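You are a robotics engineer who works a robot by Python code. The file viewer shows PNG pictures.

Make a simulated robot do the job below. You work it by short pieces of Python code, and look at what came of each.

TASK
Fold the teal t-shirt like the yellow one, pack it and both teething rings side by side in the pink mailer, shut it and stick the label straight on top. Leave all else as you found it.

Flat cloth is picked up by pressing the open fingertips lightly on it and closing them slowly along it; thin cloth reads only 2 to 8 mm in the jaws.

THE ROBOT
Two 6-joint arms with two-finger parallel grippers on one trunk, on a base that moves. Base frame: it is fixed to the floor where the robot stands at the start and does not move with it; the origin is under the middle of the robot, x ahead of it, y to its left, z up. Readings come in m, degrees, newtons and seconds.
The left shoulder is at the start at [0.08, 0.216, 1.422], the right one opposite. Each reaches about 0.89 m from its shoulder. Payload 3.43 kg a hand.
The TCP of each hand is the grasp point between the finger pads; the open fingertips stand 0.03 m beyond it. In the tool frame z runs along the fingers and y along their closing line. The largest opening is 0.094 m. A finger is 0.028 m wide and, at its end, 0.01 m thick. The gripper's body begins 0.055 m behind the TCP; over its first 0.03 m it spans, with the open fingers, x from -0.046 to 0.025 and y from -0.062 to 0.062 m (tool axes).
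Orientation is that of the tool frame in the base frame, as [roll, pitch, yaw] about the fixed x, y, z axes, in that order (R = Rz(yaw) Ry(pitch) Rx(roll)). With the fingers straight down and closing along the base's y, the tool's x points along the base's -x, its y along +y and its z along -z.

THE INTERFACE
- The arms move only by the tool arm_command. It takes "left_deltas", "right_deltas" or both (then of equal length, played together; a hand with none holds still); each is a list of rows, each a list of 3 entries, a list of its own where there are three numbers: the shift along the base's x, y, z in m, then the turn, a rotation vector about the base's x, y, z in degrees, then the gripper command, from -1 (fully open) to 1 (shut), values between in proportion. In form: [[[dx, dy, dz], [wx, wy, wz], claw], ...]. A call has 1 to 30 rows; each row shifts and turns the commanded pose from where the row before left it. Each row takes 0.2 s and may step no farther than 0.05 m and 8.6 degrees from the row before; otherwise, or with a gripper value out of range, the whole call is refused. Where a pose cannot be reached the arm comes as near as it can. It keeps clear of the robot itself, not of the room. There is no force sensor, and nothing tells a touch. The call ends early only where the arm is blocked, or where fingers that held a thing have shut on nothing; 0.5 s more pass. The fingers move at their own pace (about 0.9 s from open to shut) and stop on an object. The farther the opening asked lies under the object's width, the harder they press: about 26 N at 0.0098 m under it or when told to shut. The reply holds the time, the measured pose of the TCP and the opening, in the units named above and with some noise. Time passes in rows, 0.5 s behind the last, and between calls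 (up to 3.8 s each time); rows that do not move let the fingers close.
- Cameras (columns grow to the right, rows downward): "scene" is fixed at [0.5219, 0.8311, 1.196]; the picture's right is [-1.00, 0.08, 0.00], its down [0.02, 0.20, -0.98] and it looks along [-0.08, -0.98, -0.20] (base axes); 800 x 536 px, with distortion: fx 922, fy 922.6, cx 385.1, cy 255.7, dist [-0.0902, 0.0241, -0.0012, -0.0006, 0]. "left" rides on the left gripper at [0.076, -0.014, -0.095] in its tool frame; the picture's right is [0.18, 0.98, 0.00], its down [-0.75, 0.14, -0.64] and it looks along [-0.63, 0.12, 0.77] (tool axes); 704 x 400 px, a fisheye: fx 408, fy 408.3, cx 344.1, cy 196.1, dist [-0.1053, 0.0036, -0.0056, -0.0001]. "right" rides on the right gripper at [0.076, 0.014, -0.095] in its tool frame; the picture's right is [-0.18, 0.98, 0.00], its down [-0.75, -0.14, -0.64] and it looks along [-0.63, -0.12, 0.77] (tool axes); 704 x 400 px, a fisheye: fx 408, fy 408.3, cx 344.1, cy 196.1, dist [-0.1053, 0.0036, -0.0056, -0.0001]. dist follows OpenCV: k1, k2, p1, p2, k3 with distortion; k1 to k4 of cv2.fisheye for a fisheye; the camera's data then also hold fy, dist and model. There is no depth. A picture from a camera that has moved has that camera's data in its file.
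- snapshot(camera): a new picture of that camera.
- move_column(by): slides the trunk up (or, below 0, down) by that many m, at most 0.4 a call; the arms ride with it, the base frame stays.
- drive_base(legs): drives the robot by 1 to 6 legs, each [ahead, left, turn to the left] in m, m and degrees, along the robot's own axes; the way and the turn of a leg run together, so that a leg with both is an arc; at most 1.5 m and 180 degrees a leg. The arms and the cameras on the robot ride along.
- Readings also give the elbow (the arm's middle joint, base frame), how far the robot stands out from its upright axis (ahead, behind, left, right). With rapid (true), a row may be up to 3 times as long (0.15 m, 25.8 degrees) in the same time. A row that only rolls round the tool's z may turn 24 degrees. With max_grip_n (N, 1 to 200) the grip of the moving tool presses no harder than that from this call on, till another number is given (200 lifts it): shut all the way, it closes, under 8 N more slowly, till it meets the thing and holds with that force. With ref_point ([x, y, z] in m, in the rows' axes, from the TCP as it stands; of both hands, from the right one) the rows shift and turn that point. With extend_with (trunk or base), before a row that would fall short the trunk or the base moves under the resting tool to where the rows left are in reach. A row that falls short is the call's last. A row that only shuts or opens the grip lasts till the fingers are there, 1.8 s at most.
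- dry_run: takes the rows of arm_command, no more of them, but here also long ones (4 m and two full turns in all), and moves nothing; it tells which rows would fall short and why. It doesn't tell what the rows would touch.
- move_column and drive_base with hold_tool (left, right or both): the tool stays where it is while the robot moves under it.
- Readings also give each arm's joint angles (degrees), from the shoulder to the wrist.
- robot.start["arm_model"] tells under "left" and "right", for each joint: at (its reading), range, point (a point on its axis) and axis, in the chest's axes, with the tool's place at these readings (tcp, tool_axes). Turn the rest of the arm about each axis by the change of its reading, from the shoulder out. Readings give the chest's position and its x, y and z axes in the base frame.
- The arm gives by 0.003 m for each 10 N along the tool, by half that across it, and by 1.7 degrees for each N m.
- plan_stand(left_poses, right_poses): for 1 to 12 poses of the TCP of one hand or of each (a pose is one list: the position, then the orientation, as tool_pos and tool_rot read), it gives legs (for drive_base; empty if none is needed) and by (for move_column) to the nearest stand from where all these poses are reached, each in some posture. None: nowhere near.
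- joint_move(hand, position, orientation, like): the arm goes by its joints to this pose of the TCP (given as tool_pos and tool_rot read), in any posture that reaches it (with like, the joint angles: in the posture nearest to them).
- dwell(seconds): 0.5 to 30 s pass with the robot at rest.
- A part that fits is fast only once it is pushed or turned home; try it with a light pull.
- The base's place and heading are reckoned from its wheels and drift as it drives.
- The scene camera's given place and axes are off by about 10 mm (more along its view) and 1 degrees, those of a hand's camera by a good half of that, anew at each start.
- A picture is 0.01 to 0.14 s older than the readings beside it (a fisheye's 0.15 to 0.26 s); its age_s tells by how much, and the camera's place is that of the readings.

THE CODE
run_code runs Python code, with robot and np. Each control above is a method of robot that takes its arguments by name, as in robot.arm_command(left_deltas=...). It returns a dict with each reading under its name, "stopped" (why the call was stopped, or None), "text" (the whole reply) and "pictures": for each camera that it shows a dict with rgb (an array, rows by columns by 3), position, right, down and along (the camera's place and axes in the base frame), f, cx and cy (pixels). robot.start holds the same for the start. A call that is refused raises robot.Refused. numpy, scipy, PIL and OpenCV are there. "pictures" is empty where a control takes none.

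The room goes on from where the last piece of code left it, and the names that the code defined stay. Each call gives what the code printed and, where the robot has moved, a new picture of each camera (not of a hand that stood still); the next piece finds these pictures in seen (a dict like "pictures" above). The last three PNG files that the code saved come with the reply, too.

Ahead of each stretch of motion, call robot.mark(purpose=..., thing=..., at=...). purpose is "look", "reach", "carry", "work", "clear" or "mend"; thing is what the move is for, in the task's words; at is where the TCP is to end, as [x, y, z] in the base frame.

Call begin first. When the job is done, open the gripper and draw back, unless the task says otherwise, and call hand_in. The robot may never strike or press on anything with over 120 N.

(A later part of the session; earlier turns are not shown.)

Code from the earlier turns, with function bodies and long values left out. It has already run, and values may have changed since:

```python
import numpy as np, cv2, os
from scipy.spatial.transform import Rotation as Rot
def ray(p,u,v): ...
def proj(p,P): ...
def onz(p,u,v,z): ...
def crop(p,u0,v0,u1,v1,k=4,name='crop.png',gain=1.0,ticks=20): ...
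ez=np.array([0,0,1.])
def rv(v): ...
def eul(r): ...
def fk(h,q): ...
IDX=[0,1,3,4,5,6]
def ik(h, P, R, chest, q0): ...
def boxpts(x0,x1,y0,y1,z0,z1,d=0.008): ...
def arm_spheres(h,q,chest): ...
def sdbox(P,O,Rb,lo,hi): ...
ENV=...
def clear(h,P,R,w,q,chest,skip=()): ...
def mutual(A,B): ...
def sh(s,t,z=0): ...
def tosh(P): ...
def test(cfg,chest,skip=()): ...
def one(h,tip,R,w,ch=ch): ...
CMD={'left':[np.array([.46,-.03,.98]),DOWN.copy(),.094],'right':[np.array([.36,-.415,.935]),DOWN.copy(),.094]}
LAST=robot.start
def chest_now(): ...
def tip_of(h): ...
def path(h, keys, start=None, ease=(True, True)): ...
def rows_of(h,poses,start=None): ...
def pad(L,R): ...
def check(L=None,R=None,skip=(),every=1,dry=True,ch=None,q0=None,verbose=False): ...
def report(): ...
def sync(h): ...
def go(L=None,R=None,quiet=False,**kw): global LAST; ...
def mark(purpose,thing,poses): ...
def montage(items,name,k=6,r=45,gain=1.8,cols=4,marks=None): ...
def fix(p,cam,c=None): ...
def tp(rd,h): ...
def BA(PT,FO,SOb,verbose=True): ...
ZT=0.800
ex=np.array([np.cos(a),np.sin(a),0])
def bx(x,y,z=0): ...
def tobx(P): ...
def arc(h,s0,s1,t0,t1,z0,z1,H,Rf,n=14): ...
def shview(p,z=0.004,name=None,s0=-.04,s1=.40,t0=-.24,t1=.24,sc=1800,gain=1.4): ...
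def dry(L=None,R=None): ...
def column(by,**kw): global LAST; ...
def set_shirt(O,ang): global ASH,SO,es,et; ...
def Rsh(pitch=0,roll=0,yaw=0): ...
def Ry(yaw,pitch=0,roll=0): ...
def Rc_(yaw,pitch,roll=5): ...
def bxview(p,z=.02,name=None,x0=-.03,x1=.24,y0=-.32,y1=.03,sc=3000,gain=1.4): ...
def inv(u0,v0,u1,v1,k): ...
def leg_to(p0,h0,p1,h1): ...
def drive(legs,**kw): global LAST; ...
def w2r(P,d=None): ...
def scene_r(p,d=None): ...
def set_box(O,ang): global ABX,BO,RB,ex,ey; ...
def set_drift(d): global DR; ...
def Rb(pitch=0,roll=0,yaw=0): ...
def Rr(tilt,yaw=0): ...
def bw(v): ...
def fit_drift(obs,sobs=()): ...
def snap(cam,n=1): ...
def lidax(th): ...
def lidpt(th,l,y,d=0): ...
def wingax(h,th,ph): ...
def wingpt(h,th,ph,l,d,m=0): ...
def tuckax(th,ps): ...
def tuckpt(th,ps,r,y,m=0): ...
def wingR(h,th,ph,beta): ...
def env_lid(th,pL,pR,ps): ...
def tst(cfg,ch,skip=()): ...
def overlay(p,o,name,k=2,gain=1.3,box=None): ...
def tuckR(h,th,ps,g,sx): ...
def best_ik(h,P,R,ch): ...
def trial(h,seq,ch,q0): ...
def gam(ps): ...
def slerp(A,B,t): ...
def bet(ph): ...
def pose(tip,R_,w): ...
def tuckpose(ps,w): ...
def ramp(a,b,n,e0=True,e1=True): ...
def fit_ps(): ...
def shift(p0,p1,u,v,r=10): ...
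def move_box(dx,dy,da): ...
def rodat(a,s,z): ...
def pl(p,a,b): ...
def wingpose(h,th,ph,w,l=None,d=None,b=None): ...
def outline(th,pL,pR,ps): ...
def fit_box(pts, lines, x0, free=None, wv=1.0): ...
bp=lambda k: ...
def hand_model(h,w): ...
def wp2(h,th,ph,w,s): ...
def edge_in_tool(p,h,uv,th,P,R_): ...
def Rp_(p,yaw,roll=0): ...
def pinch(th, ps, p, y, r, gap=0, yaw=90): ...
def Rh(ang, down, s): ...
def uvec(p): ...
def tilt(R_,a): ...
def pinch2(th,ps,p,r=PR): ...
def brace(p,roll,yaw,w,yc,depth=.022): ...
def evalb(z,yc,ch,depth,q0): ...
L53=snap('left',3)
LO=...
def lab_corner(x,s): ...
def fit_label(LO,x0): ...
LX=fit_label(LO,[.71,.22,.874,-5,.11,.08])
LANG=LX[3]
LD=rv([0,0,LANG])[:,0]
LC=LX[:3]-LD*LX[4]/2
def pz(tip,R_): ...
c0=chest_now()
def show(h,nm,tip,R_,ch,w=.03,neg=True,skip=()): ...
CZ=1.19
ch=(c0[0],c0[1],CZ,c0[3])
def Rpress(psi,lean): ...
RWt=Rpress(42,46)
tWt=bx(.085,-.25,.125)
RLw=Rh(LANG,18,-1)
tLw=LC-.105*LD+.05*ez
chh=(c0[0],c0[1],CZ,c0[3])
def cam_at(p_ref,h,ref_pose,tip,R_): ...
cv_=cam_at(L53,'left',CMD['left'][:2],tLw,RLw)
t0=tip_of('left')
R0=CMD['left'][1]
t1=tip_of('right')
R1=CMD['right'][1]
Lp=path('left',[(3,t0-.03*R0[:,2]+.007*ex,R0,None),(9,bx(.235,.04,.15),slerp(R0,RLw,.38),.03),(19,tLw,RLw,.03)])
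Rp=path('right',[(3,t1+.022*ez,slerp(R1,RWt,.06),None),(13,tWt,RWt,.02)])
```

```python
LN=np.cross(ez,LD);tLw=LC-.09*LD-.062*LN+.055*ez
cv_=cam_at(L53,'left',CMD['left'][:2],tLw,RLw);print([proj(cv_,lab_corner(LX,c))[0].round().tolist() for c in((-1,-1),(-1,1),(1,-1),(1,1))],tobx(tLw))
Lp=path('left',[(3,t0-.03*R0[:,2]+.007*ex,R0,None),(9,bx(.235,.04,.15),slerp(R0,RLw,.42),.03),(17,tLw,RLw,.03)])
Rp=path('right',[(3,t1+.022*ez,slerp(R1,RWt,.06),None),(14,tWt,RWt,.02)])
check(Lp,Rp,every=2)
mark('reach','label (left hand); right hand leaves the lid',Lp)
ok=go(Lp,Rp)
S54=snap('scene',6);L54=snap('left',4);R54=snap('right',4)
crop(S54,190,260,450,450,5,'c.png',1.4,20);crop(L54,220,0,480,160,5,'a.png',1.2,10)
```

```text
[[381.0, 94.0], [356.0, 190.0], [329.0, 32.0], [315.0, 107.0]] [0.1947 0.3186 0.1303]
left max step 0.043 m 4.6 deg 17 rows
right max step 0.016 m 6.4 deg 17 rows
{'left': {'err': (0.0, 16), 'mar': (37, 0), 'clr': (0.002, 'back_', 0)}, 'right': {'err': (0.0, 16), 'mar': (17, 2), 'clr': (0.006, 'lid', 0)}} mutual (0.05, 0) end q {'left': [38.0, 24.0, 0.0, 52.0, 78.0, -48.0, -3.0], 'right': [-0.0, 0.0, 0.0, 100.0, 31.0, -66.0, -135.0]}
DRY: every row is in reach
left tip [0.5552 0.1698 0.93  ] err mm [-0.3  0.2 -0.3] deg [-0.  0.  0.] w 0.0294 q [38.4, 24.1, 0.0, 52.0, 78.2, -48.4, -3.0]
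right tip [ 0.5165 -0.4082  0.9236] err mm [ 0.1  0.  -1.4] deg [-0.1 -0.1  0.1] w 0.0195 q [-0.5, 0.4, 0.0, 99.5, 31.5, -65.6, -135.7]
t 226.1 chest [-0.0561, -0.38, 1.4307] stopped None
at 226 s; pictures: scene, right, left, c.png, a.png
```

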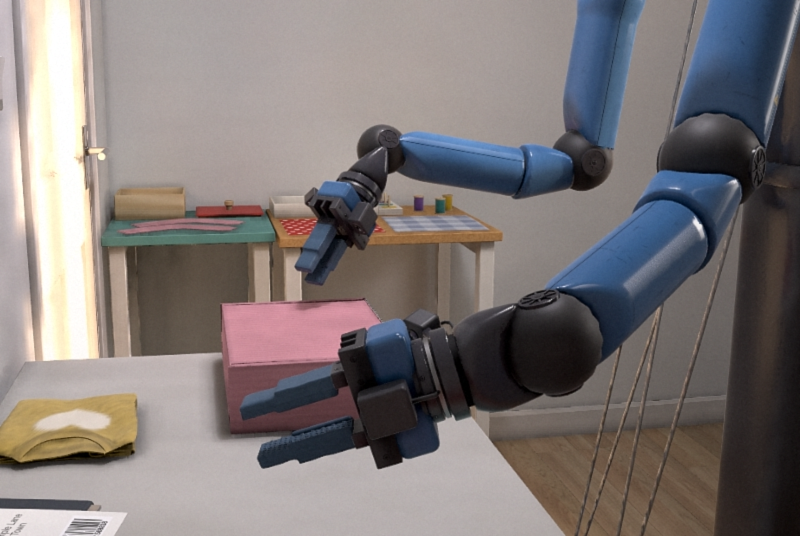

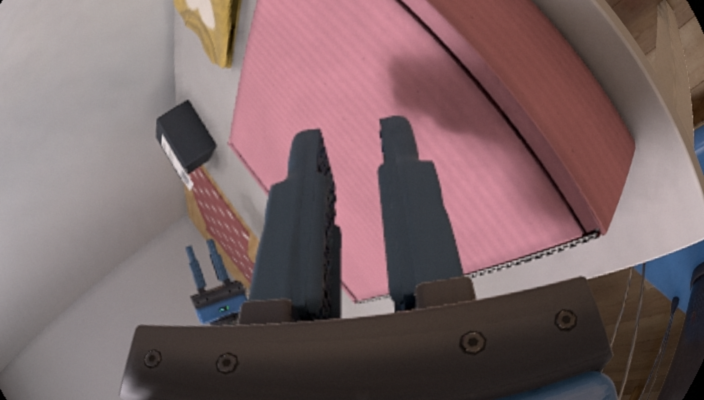

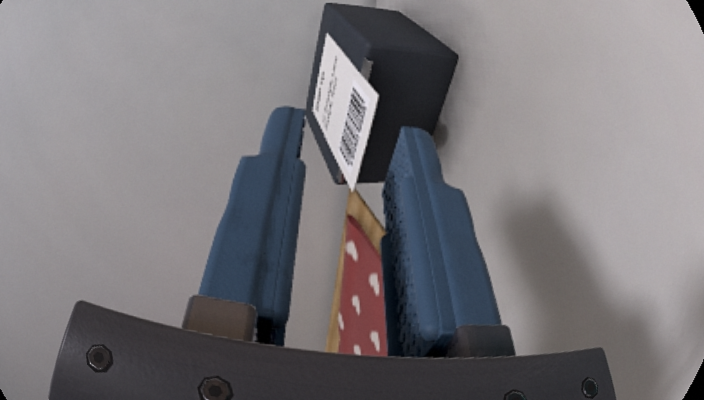

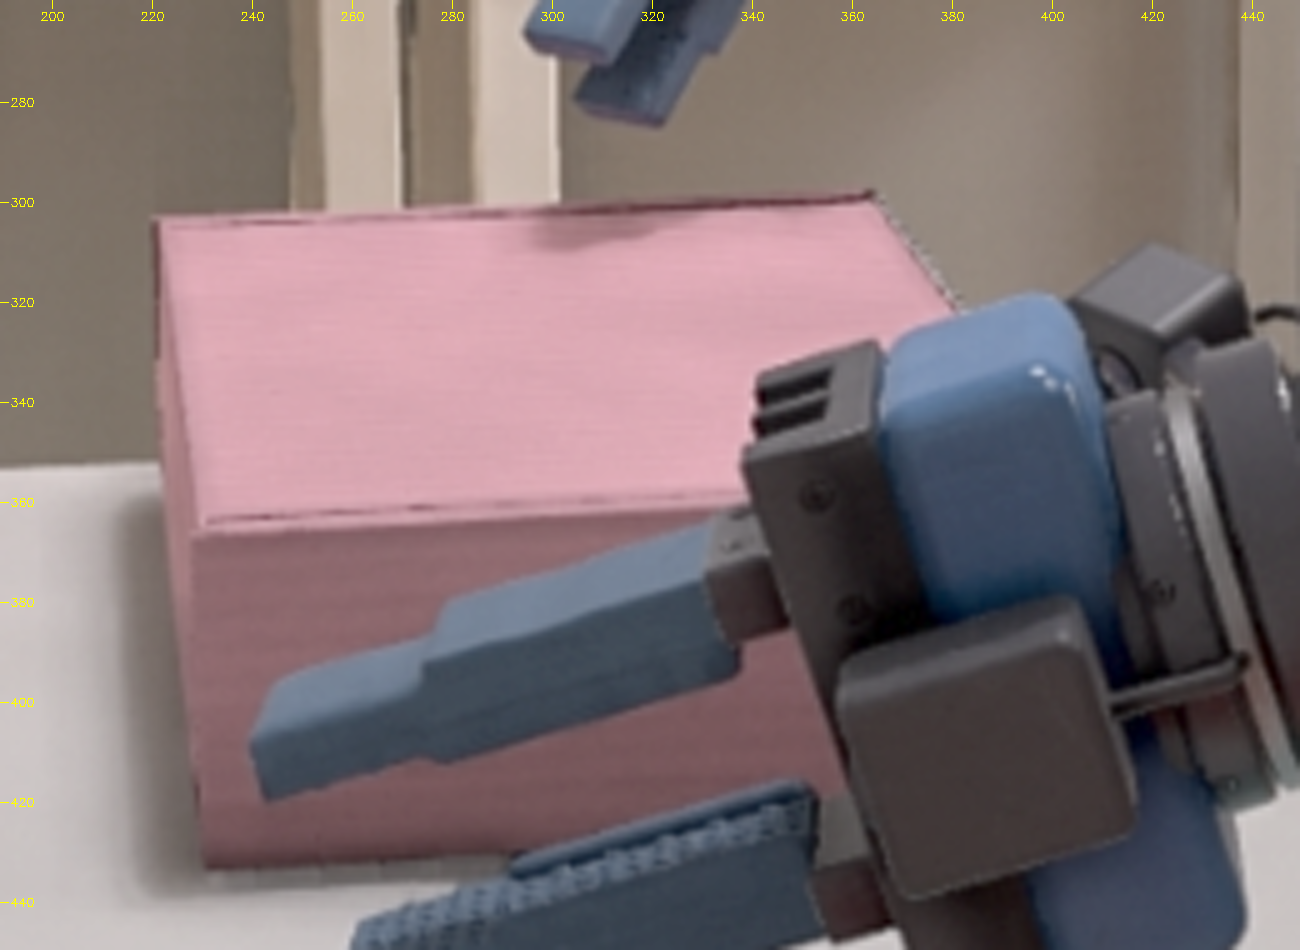

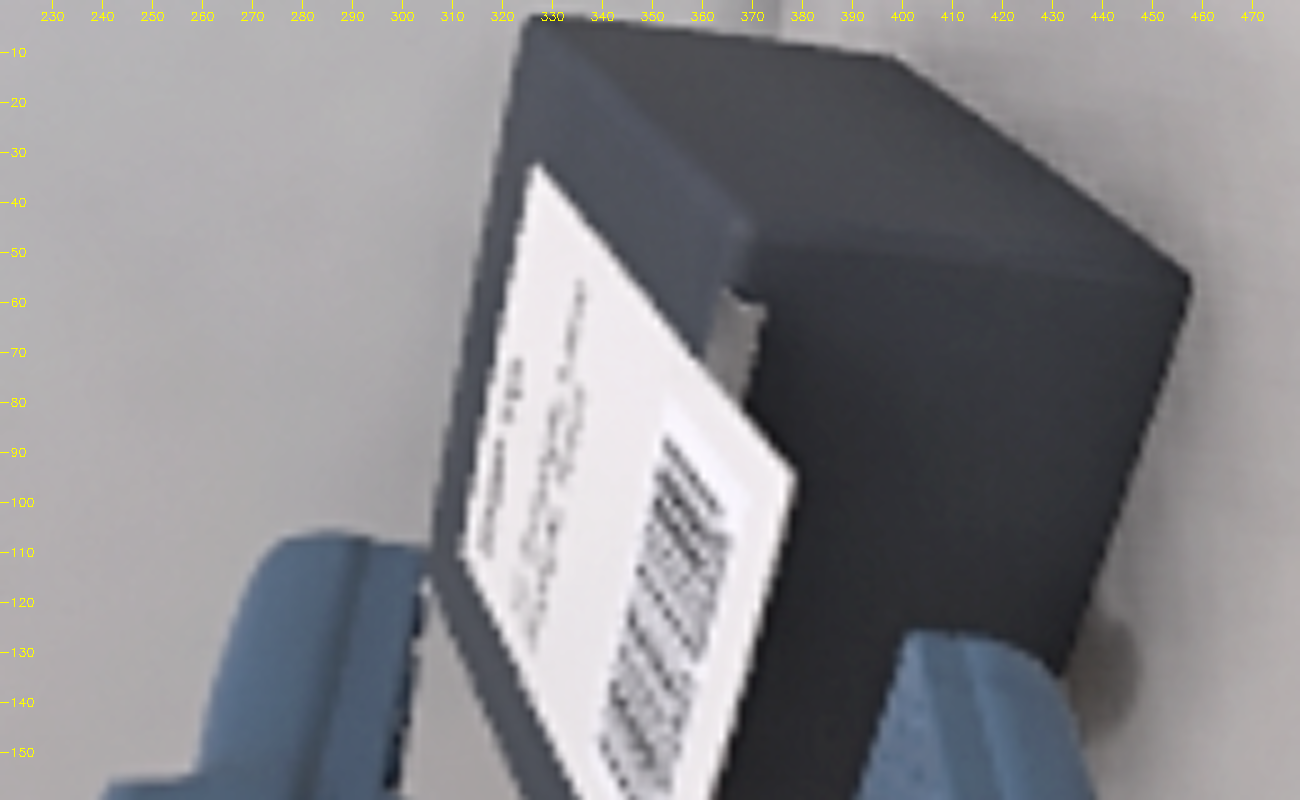

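```python
robot.mark(purpose='reach',thing='label',at=[round(float(v),4) for v in LC-.014*LD])
column(CZ-chest_now()[2],hold_tool='both')
L55=snap('left',6);S55=snap('scene',6);R55=snap('right',4)
pr=[proj(L55,lab_corner(LX,c))[0] for c in((-1,-1),(-1,1),(1,-1),(1,1))]
montage([(L55,*u) for u in pr]+[(L55,370,60),(L55,342,180),(S55,127,512),(S55,98,505)],'a.png',k=11,r=16,gain=1.2,marks=[[u] for u in pr]+[None]*4)
```

```text
left tip [0.556  0.1701 0.9304] err mm [0.5 0.5 0.1] deg [ 0.1 -0.   0.1] w 0.0294 q [38.4, 25.1, 0.0, 94.6, 52.1, -67.9, 43.9]
right tip [ 0.5171 -0.4077  0.9239] err mm [ 0.6  0.5 -1.1] deg [-0.1 -0.1  0. ] w 0.0195 q [-0.5, 16.8, 0.0, 126.6, 29.3, -103.6, -114.0]
t 230.1 chest [-0.056, -0.3798, 1.1904] stopped None
at 230 s; pictures: scene, a.png
```

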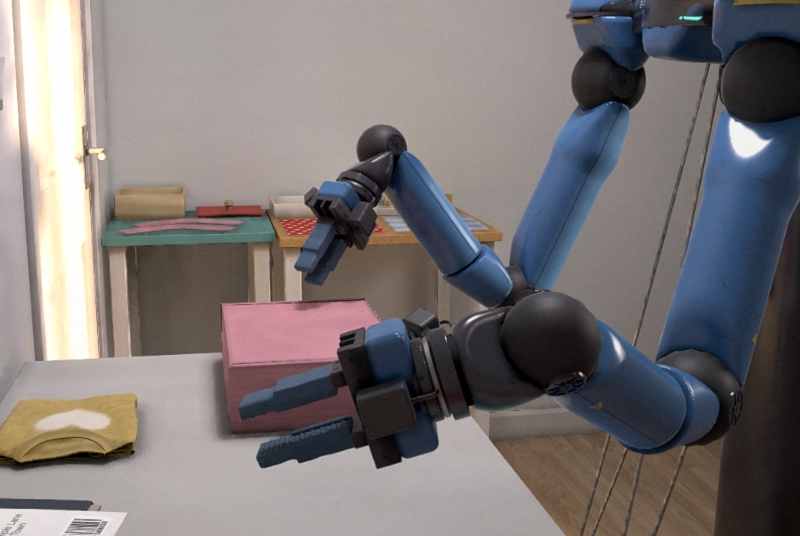

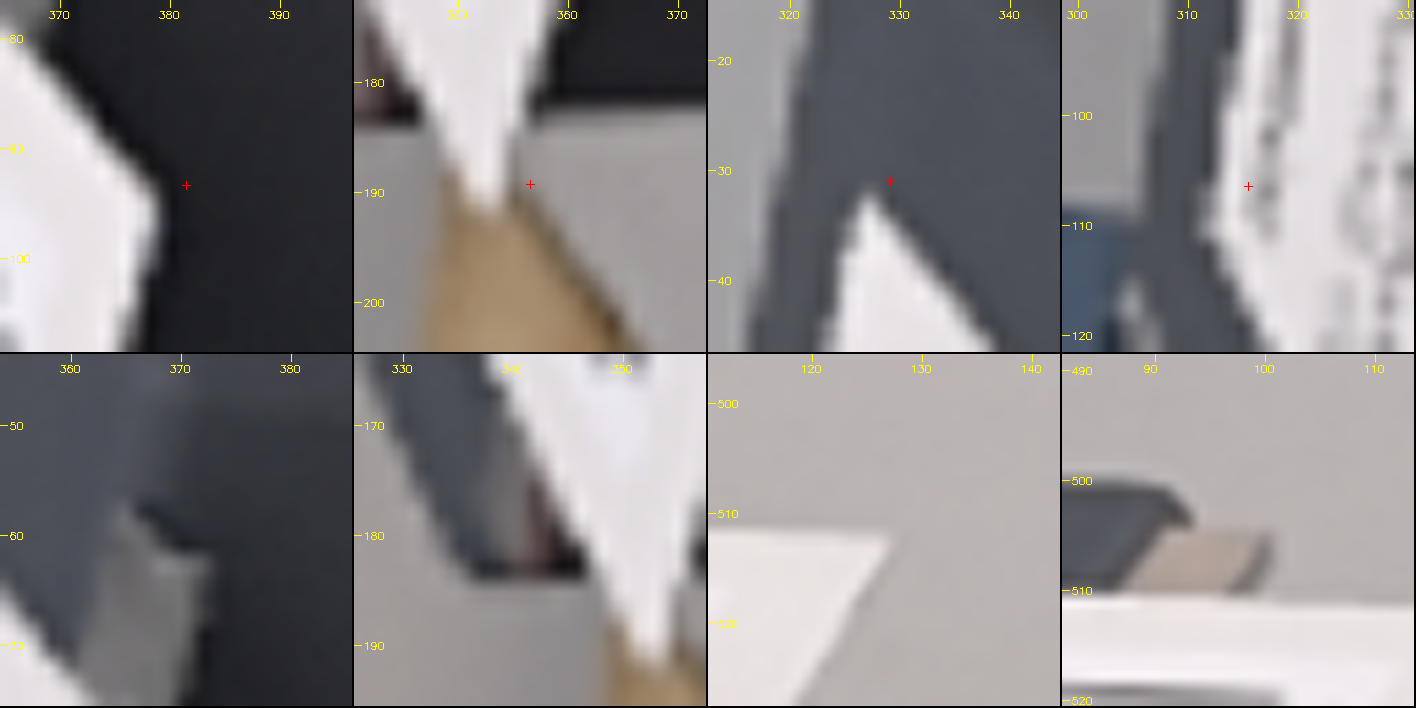

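```python
LO2=[(L55,(-1,-1),(379.3,94)),(L55,(-1,1),(352.8,193.5)),(L55,(1,-1),(326.8,31.5)),(L55,(1,1),(311.3,109.5))]
LX=fit_label(LO+LO2*3,LX);LANG=LX[3];LD=rv([0,0,LANG])[:,0];LN=np.cross(ez,LD);LC=LX[:3]-LD*LX[4]/2;print(LC)
for p,uv in((L55,(372,62)),(S55,(100.3,504.6))):
    B=onz(p,*uv,LX[2]-.001);print(B,(B-LC)@LD,(B-LC)@LN)
B=onz(L55,369,46,LX[2]-.001);print('body corner',(B-LC)@LD,(B-LC)@LN)
B=onz(L55,457.5,55,ZT);print('body foot',(B-LC)@LD,(B-LC)@LN)
```

```text
[ 0.7088  0.2217  0.8764 -4.6656  0.1158  0.0764] [ 1.8  1.3  1.3  0.4  1.4  0.5  1.1  0.3  0.6  1.9  0.9  0.4 -0.4  1.4
  1.   0.1 -1.9 -1.4  2.6  1.3 -2.8  0.2 -0.2  0.2  0.9 -0.2  0.2 -0.3
  1.8 -0.2 -0.2  0.2  0.9 -0.2  0.2 -0.3  1.8 -0.2 -0.2  0.2  0.9 -0.2
  0.2 -0.3  1.8 -0.2]
[0.65105751 0.22638154 0.87635281]
[0.66819082 0.17485707 0.87535281] 0.021267514255824446 -0.049960126941697394
[0.66970096 0.17543905 0.87535281] 0.022725308173674446 -0.04925724129682381
body corner 0.03080410509884581 -0.05726322687273226
body foot 0.04000217890716447 -0.055597486272858654
at 230 s; pictures: none, as the robot has not moved
```

```python
ENV['bar']=(LC,rv([0,0,LANG]),[.022,-.05,-.005],[.034,.05,0]);ENV['label']=(LC,rv([0,0,LANG]),[0,-.038,-.0003],[.116,.038,.0003]);ENV['printer']=(LC,rv([0,0,LANG]),[.031,-.059,-.077],[.145,.059,-.001])
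RG=Rh(LANG,0,-1);tG=LC+.016*LD;t0=tip_of('left');R0=CMD['left'][1]
Lp=path('left',[(7,tG-.045*LD+.004*ez-.004*LN,slerp(R0,RG,.9),.03),(10,tG-.017*LD,RG,.03),(13,tG,RG,.022)])
check(Lp,None,verbose=True,every=2)
mark('reach','label',Lp)
ok=go(Lp,None)
L56=snap('left',4);S56=snap('scene',4)
o=[[lab_corner(LX,c) for c in((-1,-1),(-1,1),(1,1),(1,-1),(-1,-1))]]
overlay(L56,o,'a.png',5,box=(230,0,480,230));overlay(S56,o,'c.png',6,gain=1.0,box=(0,420,220,536))
```

```text
left max step 0.019 m 3.0 deg 13 rows
0 left [ 39.  25.   0.  92.  54. -66.  41.] 0.0 table 0.081
2 left [ 39.  27.   0.  82.  63. -59.  31.] 0.0 table 0.065
4 left [ 39.  31.   0.  68.  76. -53.  16.] 0.0 table 0.037
6 left [ 38.  36.   0.  56.  87. -50.   3.] 0.0 table 0.021
8 left [ 37.  40.   0.  47.  93. -49.  -5.] 0.0 table 0.015
10 left [ 36.  43.   0.  40.  96. -48.  -9.] 0.0 label 0.013
12 left [ 35.  45.   0.  35.  98. -48. -12.] 0.0 bar 0.008
{'left': {'err': (0.0, 12), 'mar': (33, 12), 'clr': (0.008, 'bar', 12)}, 'right': {'err': (0.0, 12), 'mar': (11, 0), 'clr': (0.031, 'lid', 0)}} mutual (0.327, 0) end q {'left': [35.0, 45.0, 0.0, 35.0, 98.0, -48.0, -12.0], 'right': [-0.0, 17.0, 0.0, 127.0, 29.0, -104.0, -114.0]}
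DRY: every row is in reach
left tip [0.6673 0.2249 0.8765] err mm [ 0.3 -0.1  0. ] deg [-0.  -0.1 -0. ] w 0.0216 q [35.3, 45.6, 0.0, 35.3, 98.5, -47.8, -12.4]
right tip [ 0.5171 -0.4078  0.9232] err mm [ 0.6  0.4 -1.8] deg [-0.1 -0.1  0. ] w 0.0195 q [-0.5, 16.7, 0.0, 126.6, 29.3, -103.5, -114.1]
t 233.0 chest [-0.0561, -0.3798, 1.1905] stopped None
at 233 s; pictures: scene, left, a.png, c.png
```

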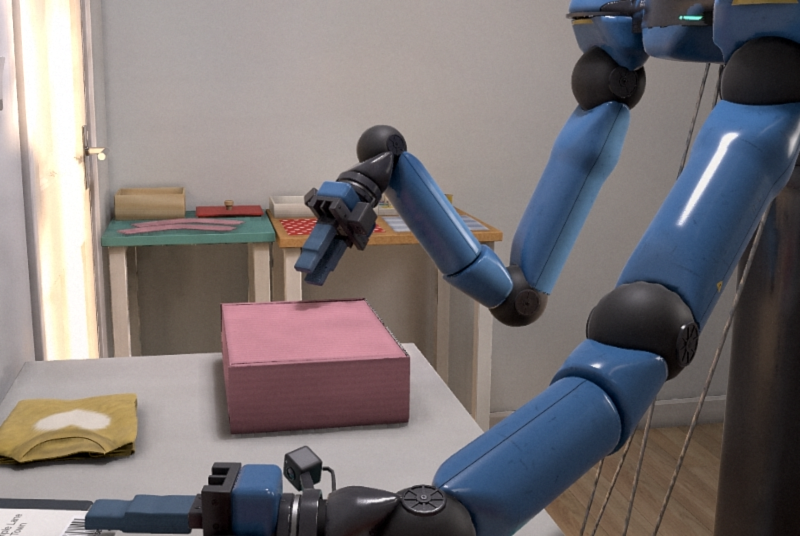

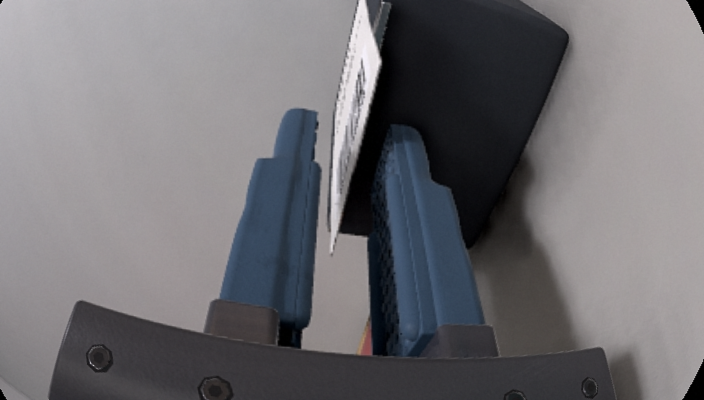

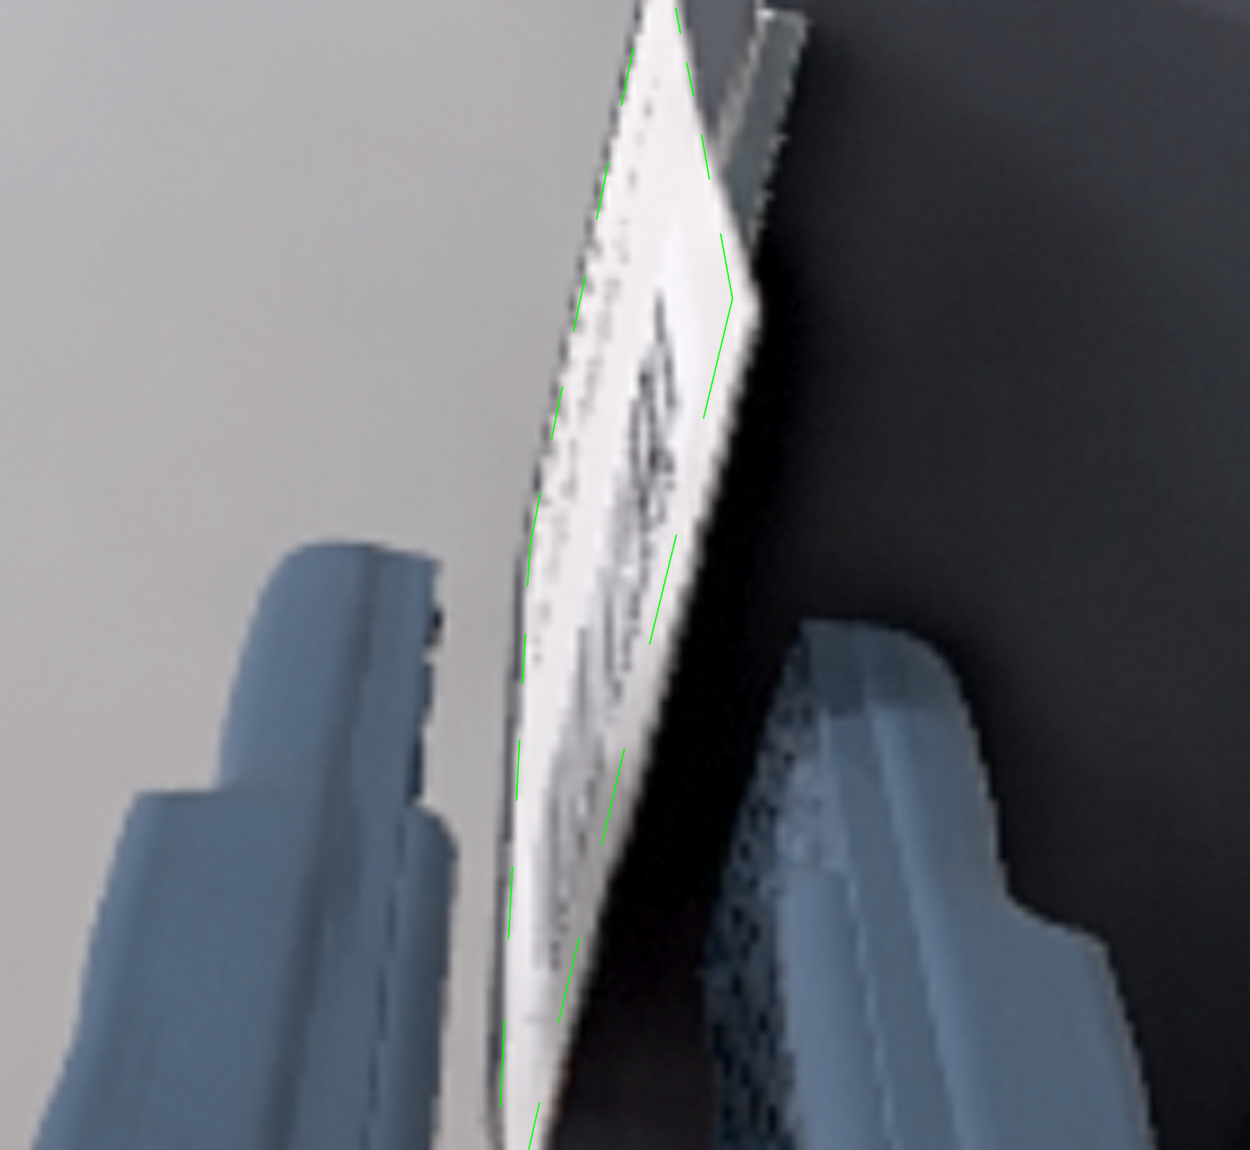

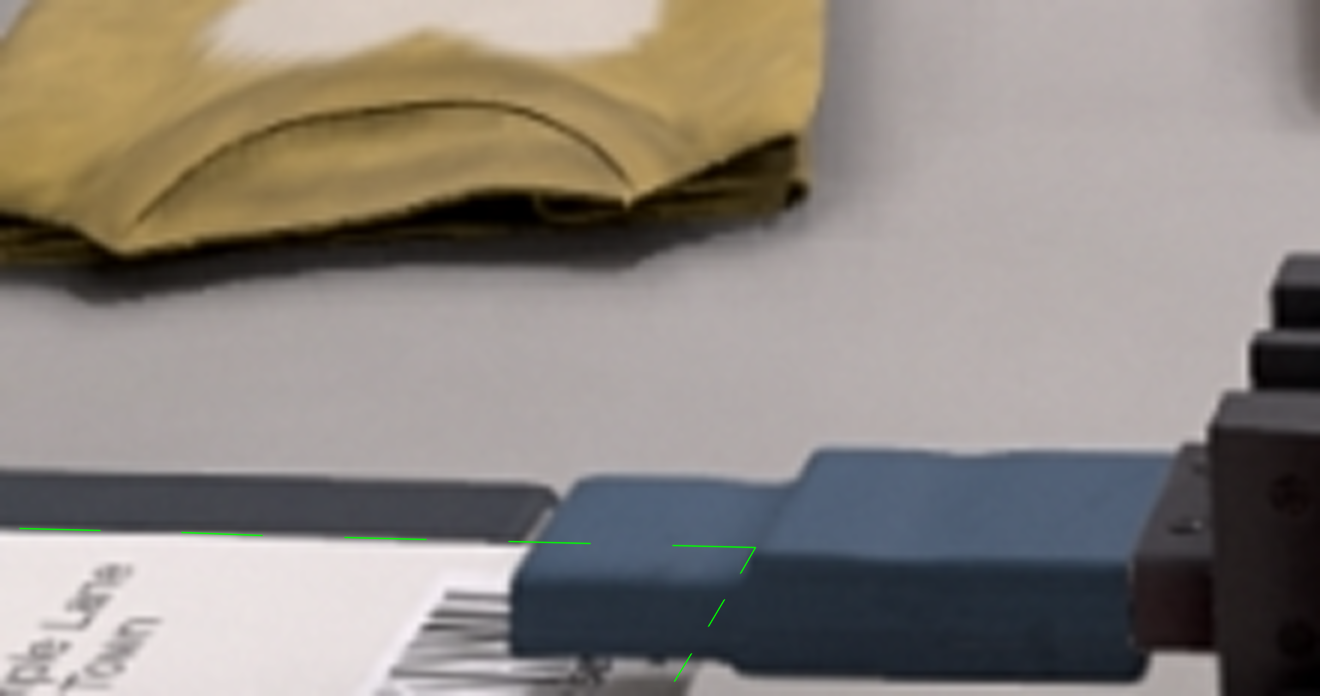

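```python
tG=tG-.0013*ez+.0005*LD
Lp=[pose(tG,RG,0)]*5
mark('reach','label',Lp)
ok=go(Lp,None,max_grip_n=15)
L57=snap('left',4);S57=snap('scene',4)
overlay(L57,o,'a.png',5,box=(230,0,480,270));crop(S57,0,440,220,536,6,'c.png',1.0,20)
```

```text
left tip [0.6678 0.2251 0.8754] err mm [0.3 0.1 0.3] deg [ 0. -0. -0.] w 0.0004 q [35.3, 45.9, 0.0, 34.5, 98.8, -47.9, -13.0]
right tip [ 0.517  -0.4079  0.9233] err mm [ 0.5  0.3 -1.7] deg [-0.1 -0.1  0. ] w 0.0195 q [-0.5, 16.7, 0.0, 126.6, 29.3, -103.5, -114.1]
t 234.2 chest [-0.0562, -0.3799, 1.1905] stopped None
at 234 s; pictures: scene, left, a.png, c.png
```

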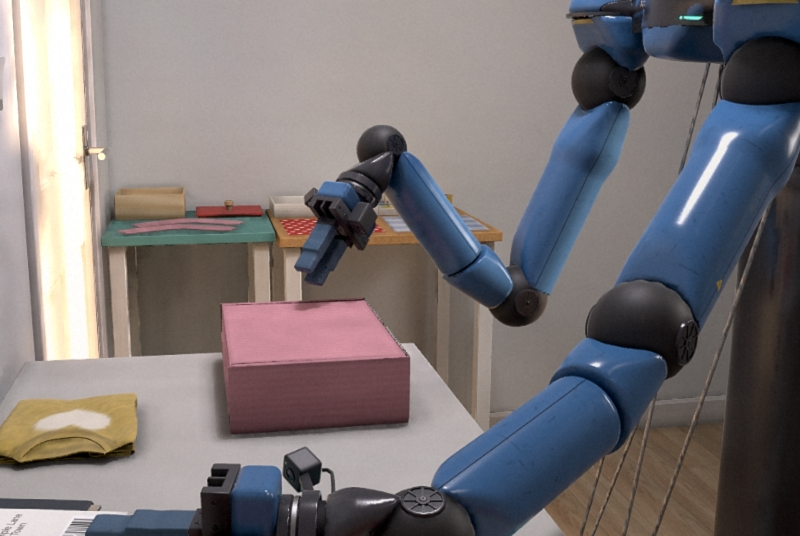

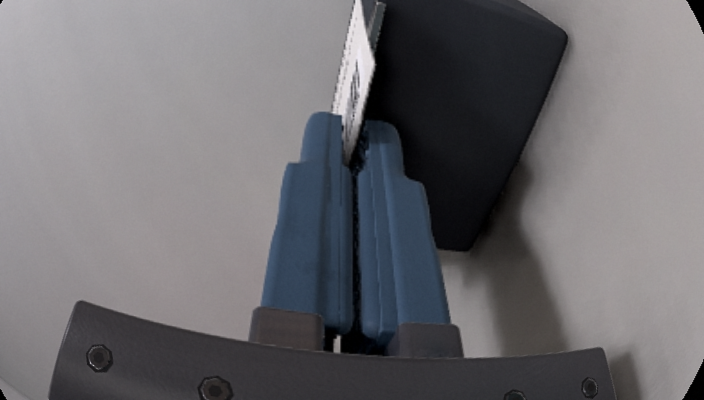

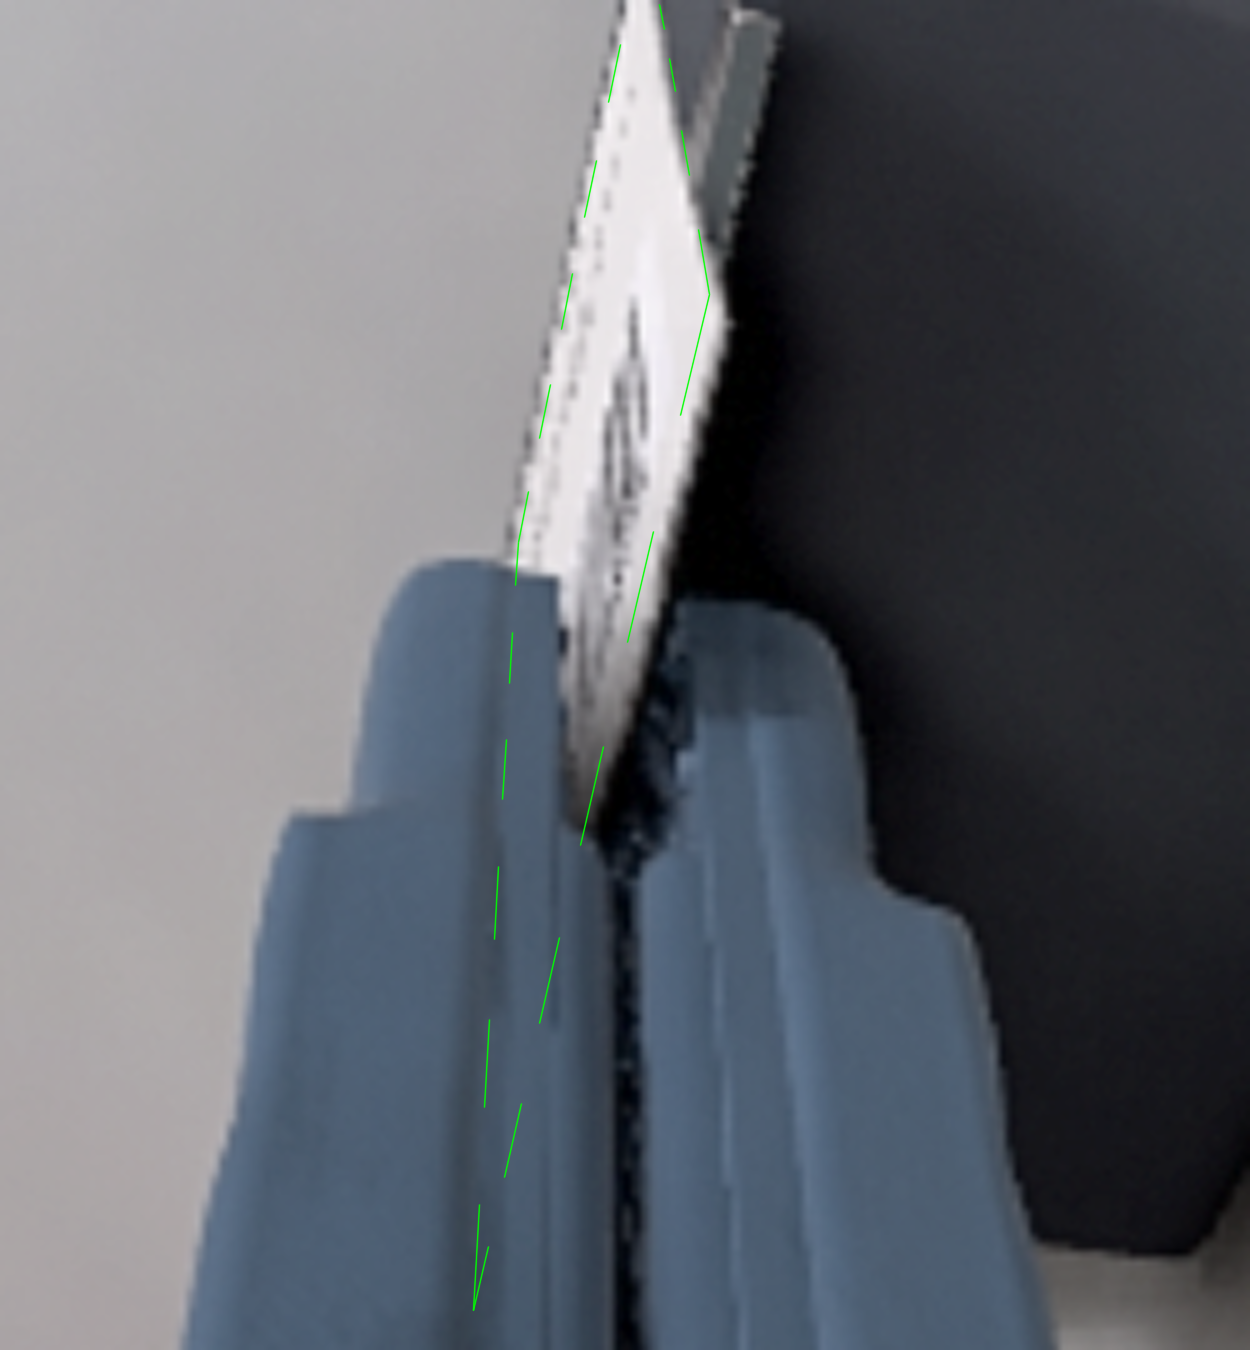

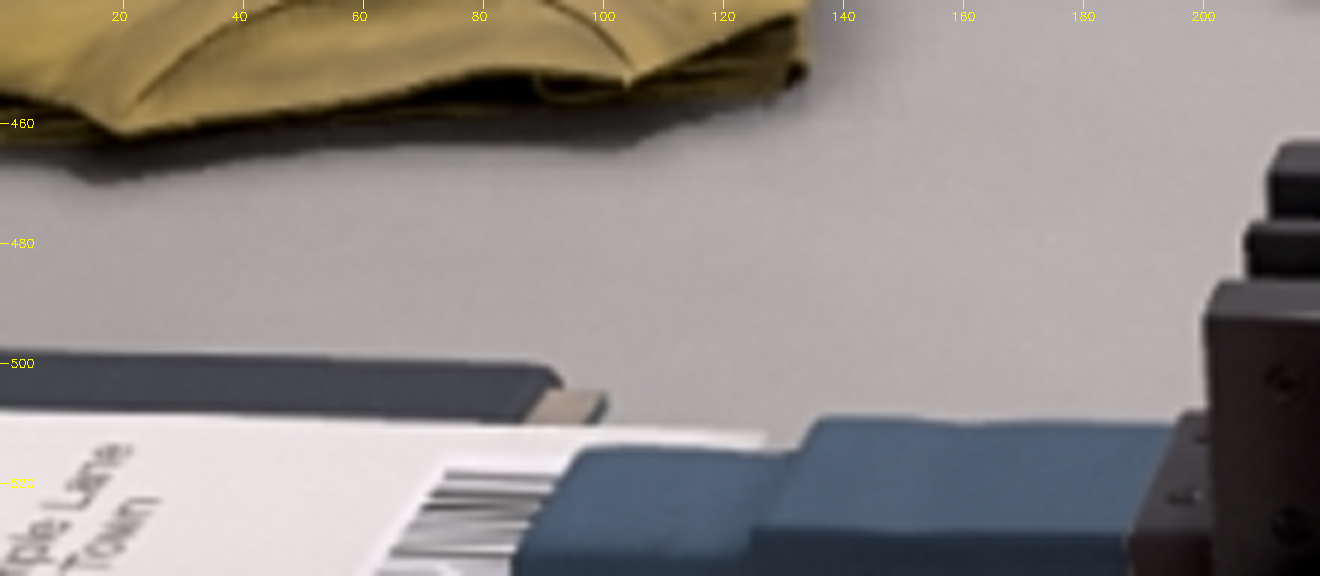

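```python
L58=snap('left',4);overlay(L58,o,'a.png',5,box=(230,0,480,270))
r=robot.snapshot(camera='left');print(r['text'],r['pictures']['left'].get('age_s'))
```

```text
taken 0.204
at 234 s; pictures: a.png
```

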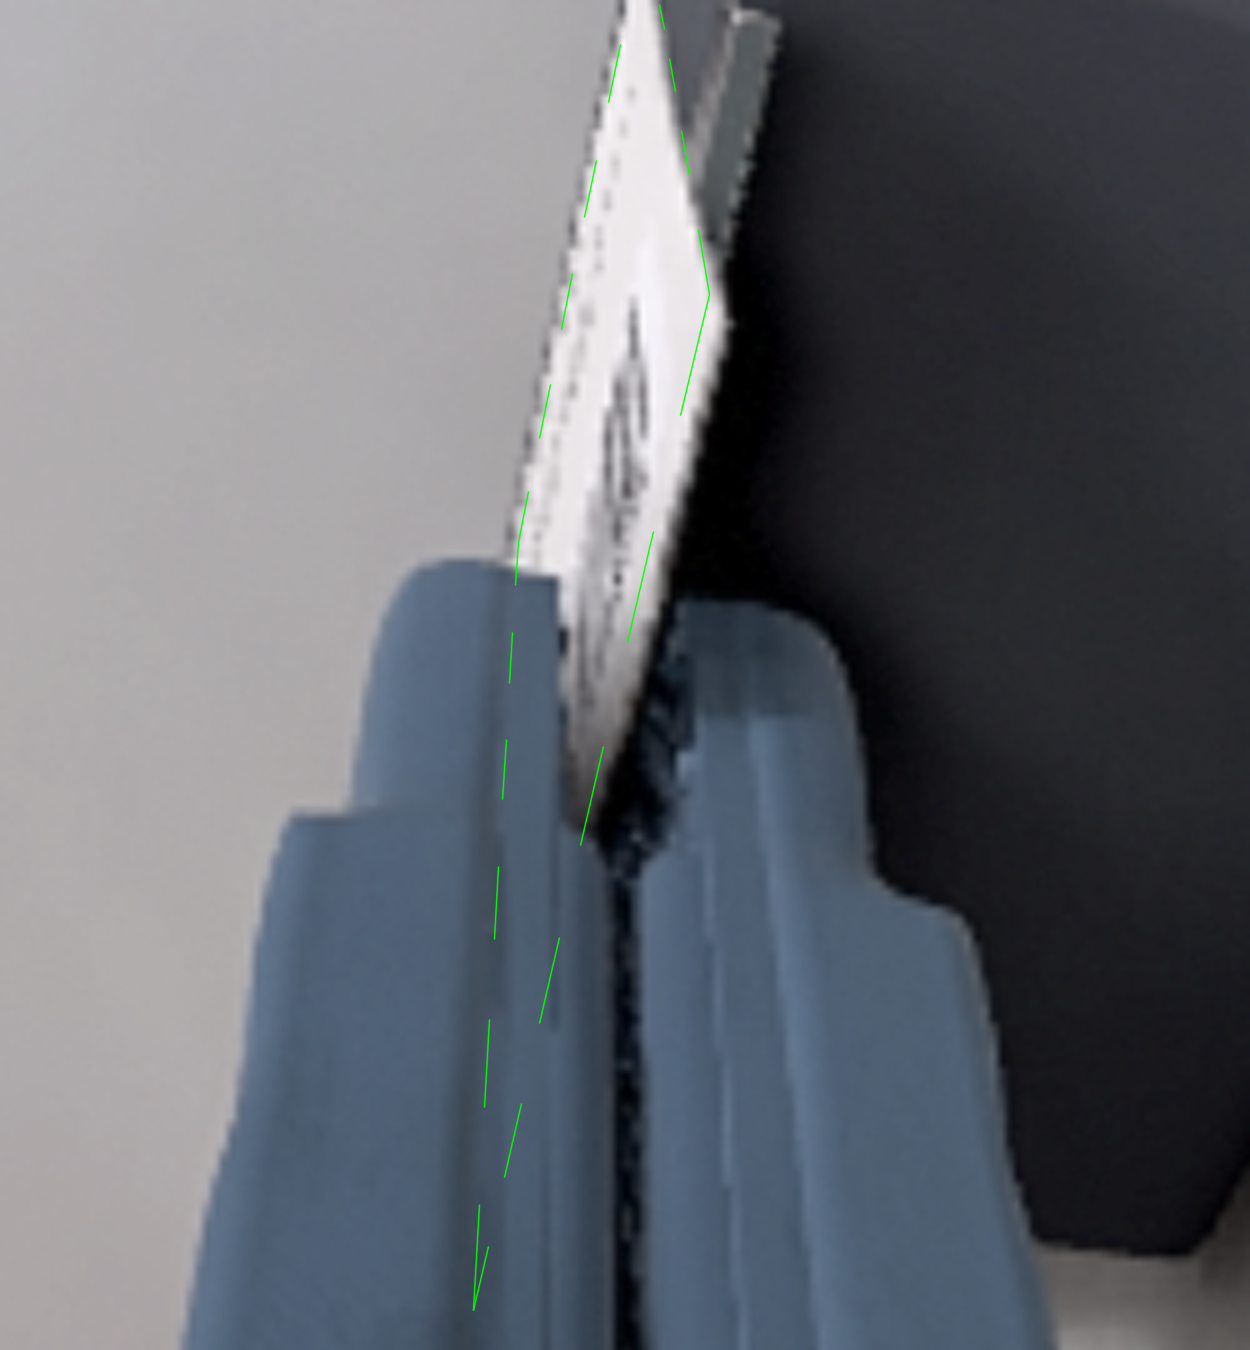

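```python
def in_tool(p,uv,P,R_,x=.013):
    o,d=ray(p,*uv);o=R_.T@(o-P);d=R_.T@d;return (o+d*(x-o[0])/d[0]).round(4)
P,R_=np.array(LAST['left_tool_pos']),eul(LAST['left_tool_rot'])
print('L58 tip',in_tool(L58,(341.2,116),P,R_),in_tool(L58,(365.5,120.5),P,R_),'ribs',in_tool(L58,(351.5,200),P,R_,.014),in_tool(L58,(357.5,200),P,R_,.014))
print('L58 tip base',in_tool(L58,(341.8,160),P,R_),in_tool(L58,(366,150),P,R_))
P1=P+.0011*ez-.0005*LD
print('L56 w21.6 tip',in_tool(L56,(317.5,112.5),P1,R_),in_tool(L56,(390.5,124.5),P1,R_),'ribs',in_tool(L56,(319.5,190),P1,R_,.014),in_tool(L56,(385.5,190),P1,R_,.014))
crop(S54,230,360,370,480,9,'a.png',1.6,10)
```

```text
L58 tip [ 0.013  -0.0041  0.0269] [0.013  0.0034 0.0266] ribs [ 0.014  -0.0015 -0.0127] [ 0.014  -0.0001 -0.0124]
L58 tip base [ 0.013  -0.0037  0.0037] [0.013  0.0029 0.0101]
L56 w21.6 tip [ 0.013  -0.0116  0.0271] [0.013  0.0112 0.0272] ribs [ 0.014  -0.0089 -0.0106] [ 0.014   0.0067 -0.007 ]
at 234 s; pictures: a.png
```

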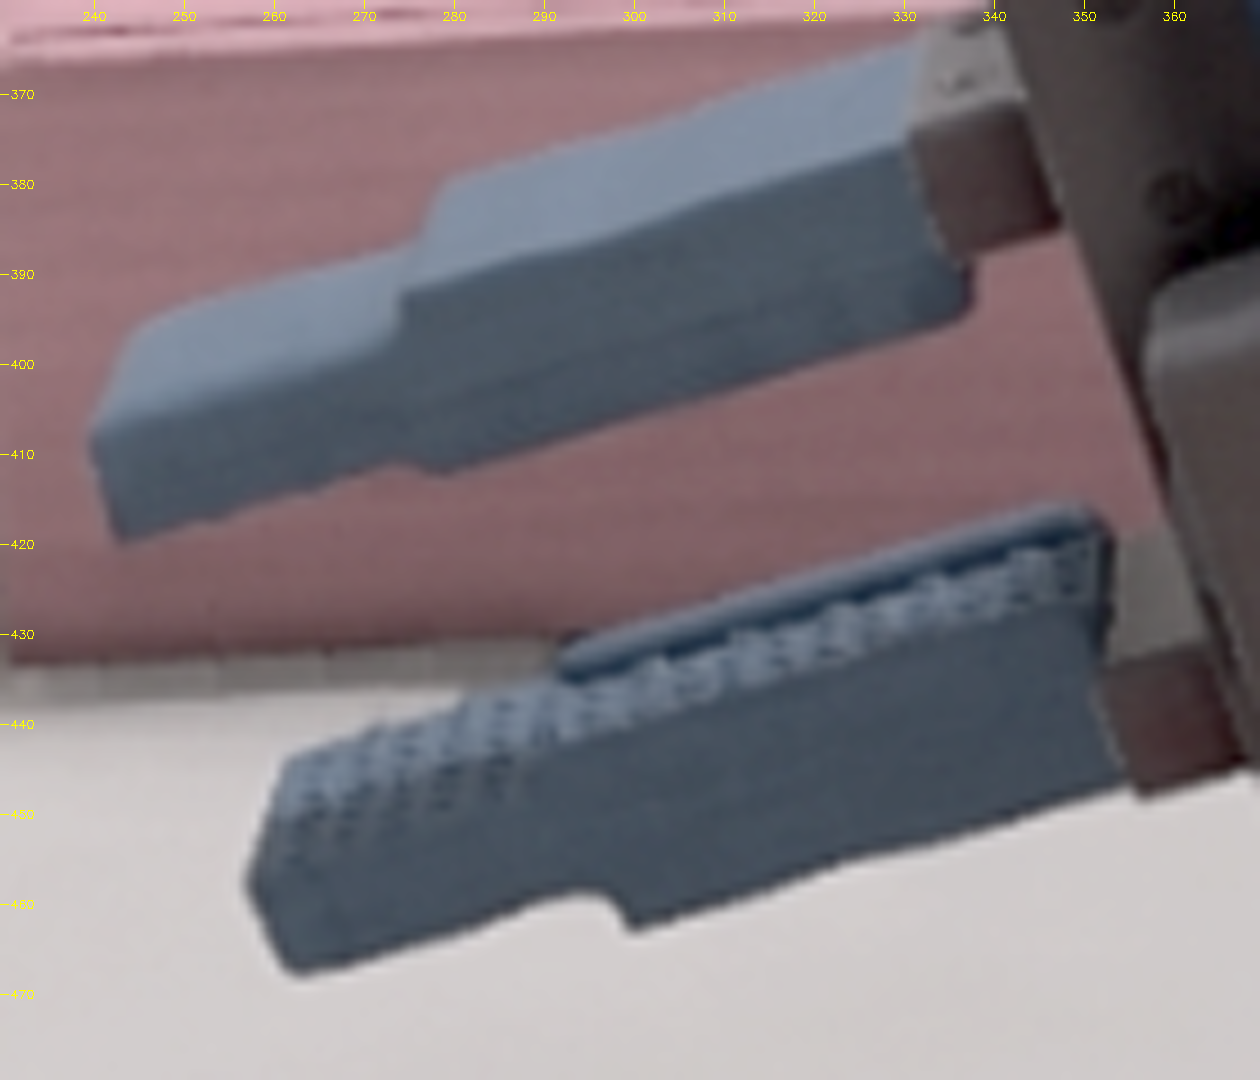

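```python
Lp=[pose(tG,RG,0)]+path('left',[(4,tG-.013*LD+.006*ez,RG,0)],start=pose(tG,RG,0))
mark('work','label: draw it off the dispenser',Lp)
ok=go(Lp,None)
L59=snap('left',4);S59=snap('scene',4)
overlay(L59,o,'a.png',5,box=(230,0,480,270));crop(S59,0,440,220,536,6,'c.png',1.0,20)
```

```text
left tip [0.6559 0.2265 0.8798] err mm [ 1.4  0.4 -1.2] deg [0.  0.1 0.2] w 0.0004 q [36.1, 42.3, 0.0, 42.4, 94.7, -48.1, -7.0]
right tip [ 0.5178 -0.4076  0.9227] err mm [ 1.3  0.6 -2.3] deg [-0.1 -0.1  0. ] w 0.0195 q [-0.5, 16.7, 0.0, 126.6, 29.3, -103.5, -114.1]
t 235.5 chest [-0.0551, -0.3796, 1.1905] stopped None
at 236 s; pictures: scene, left, a.png, c.png
```

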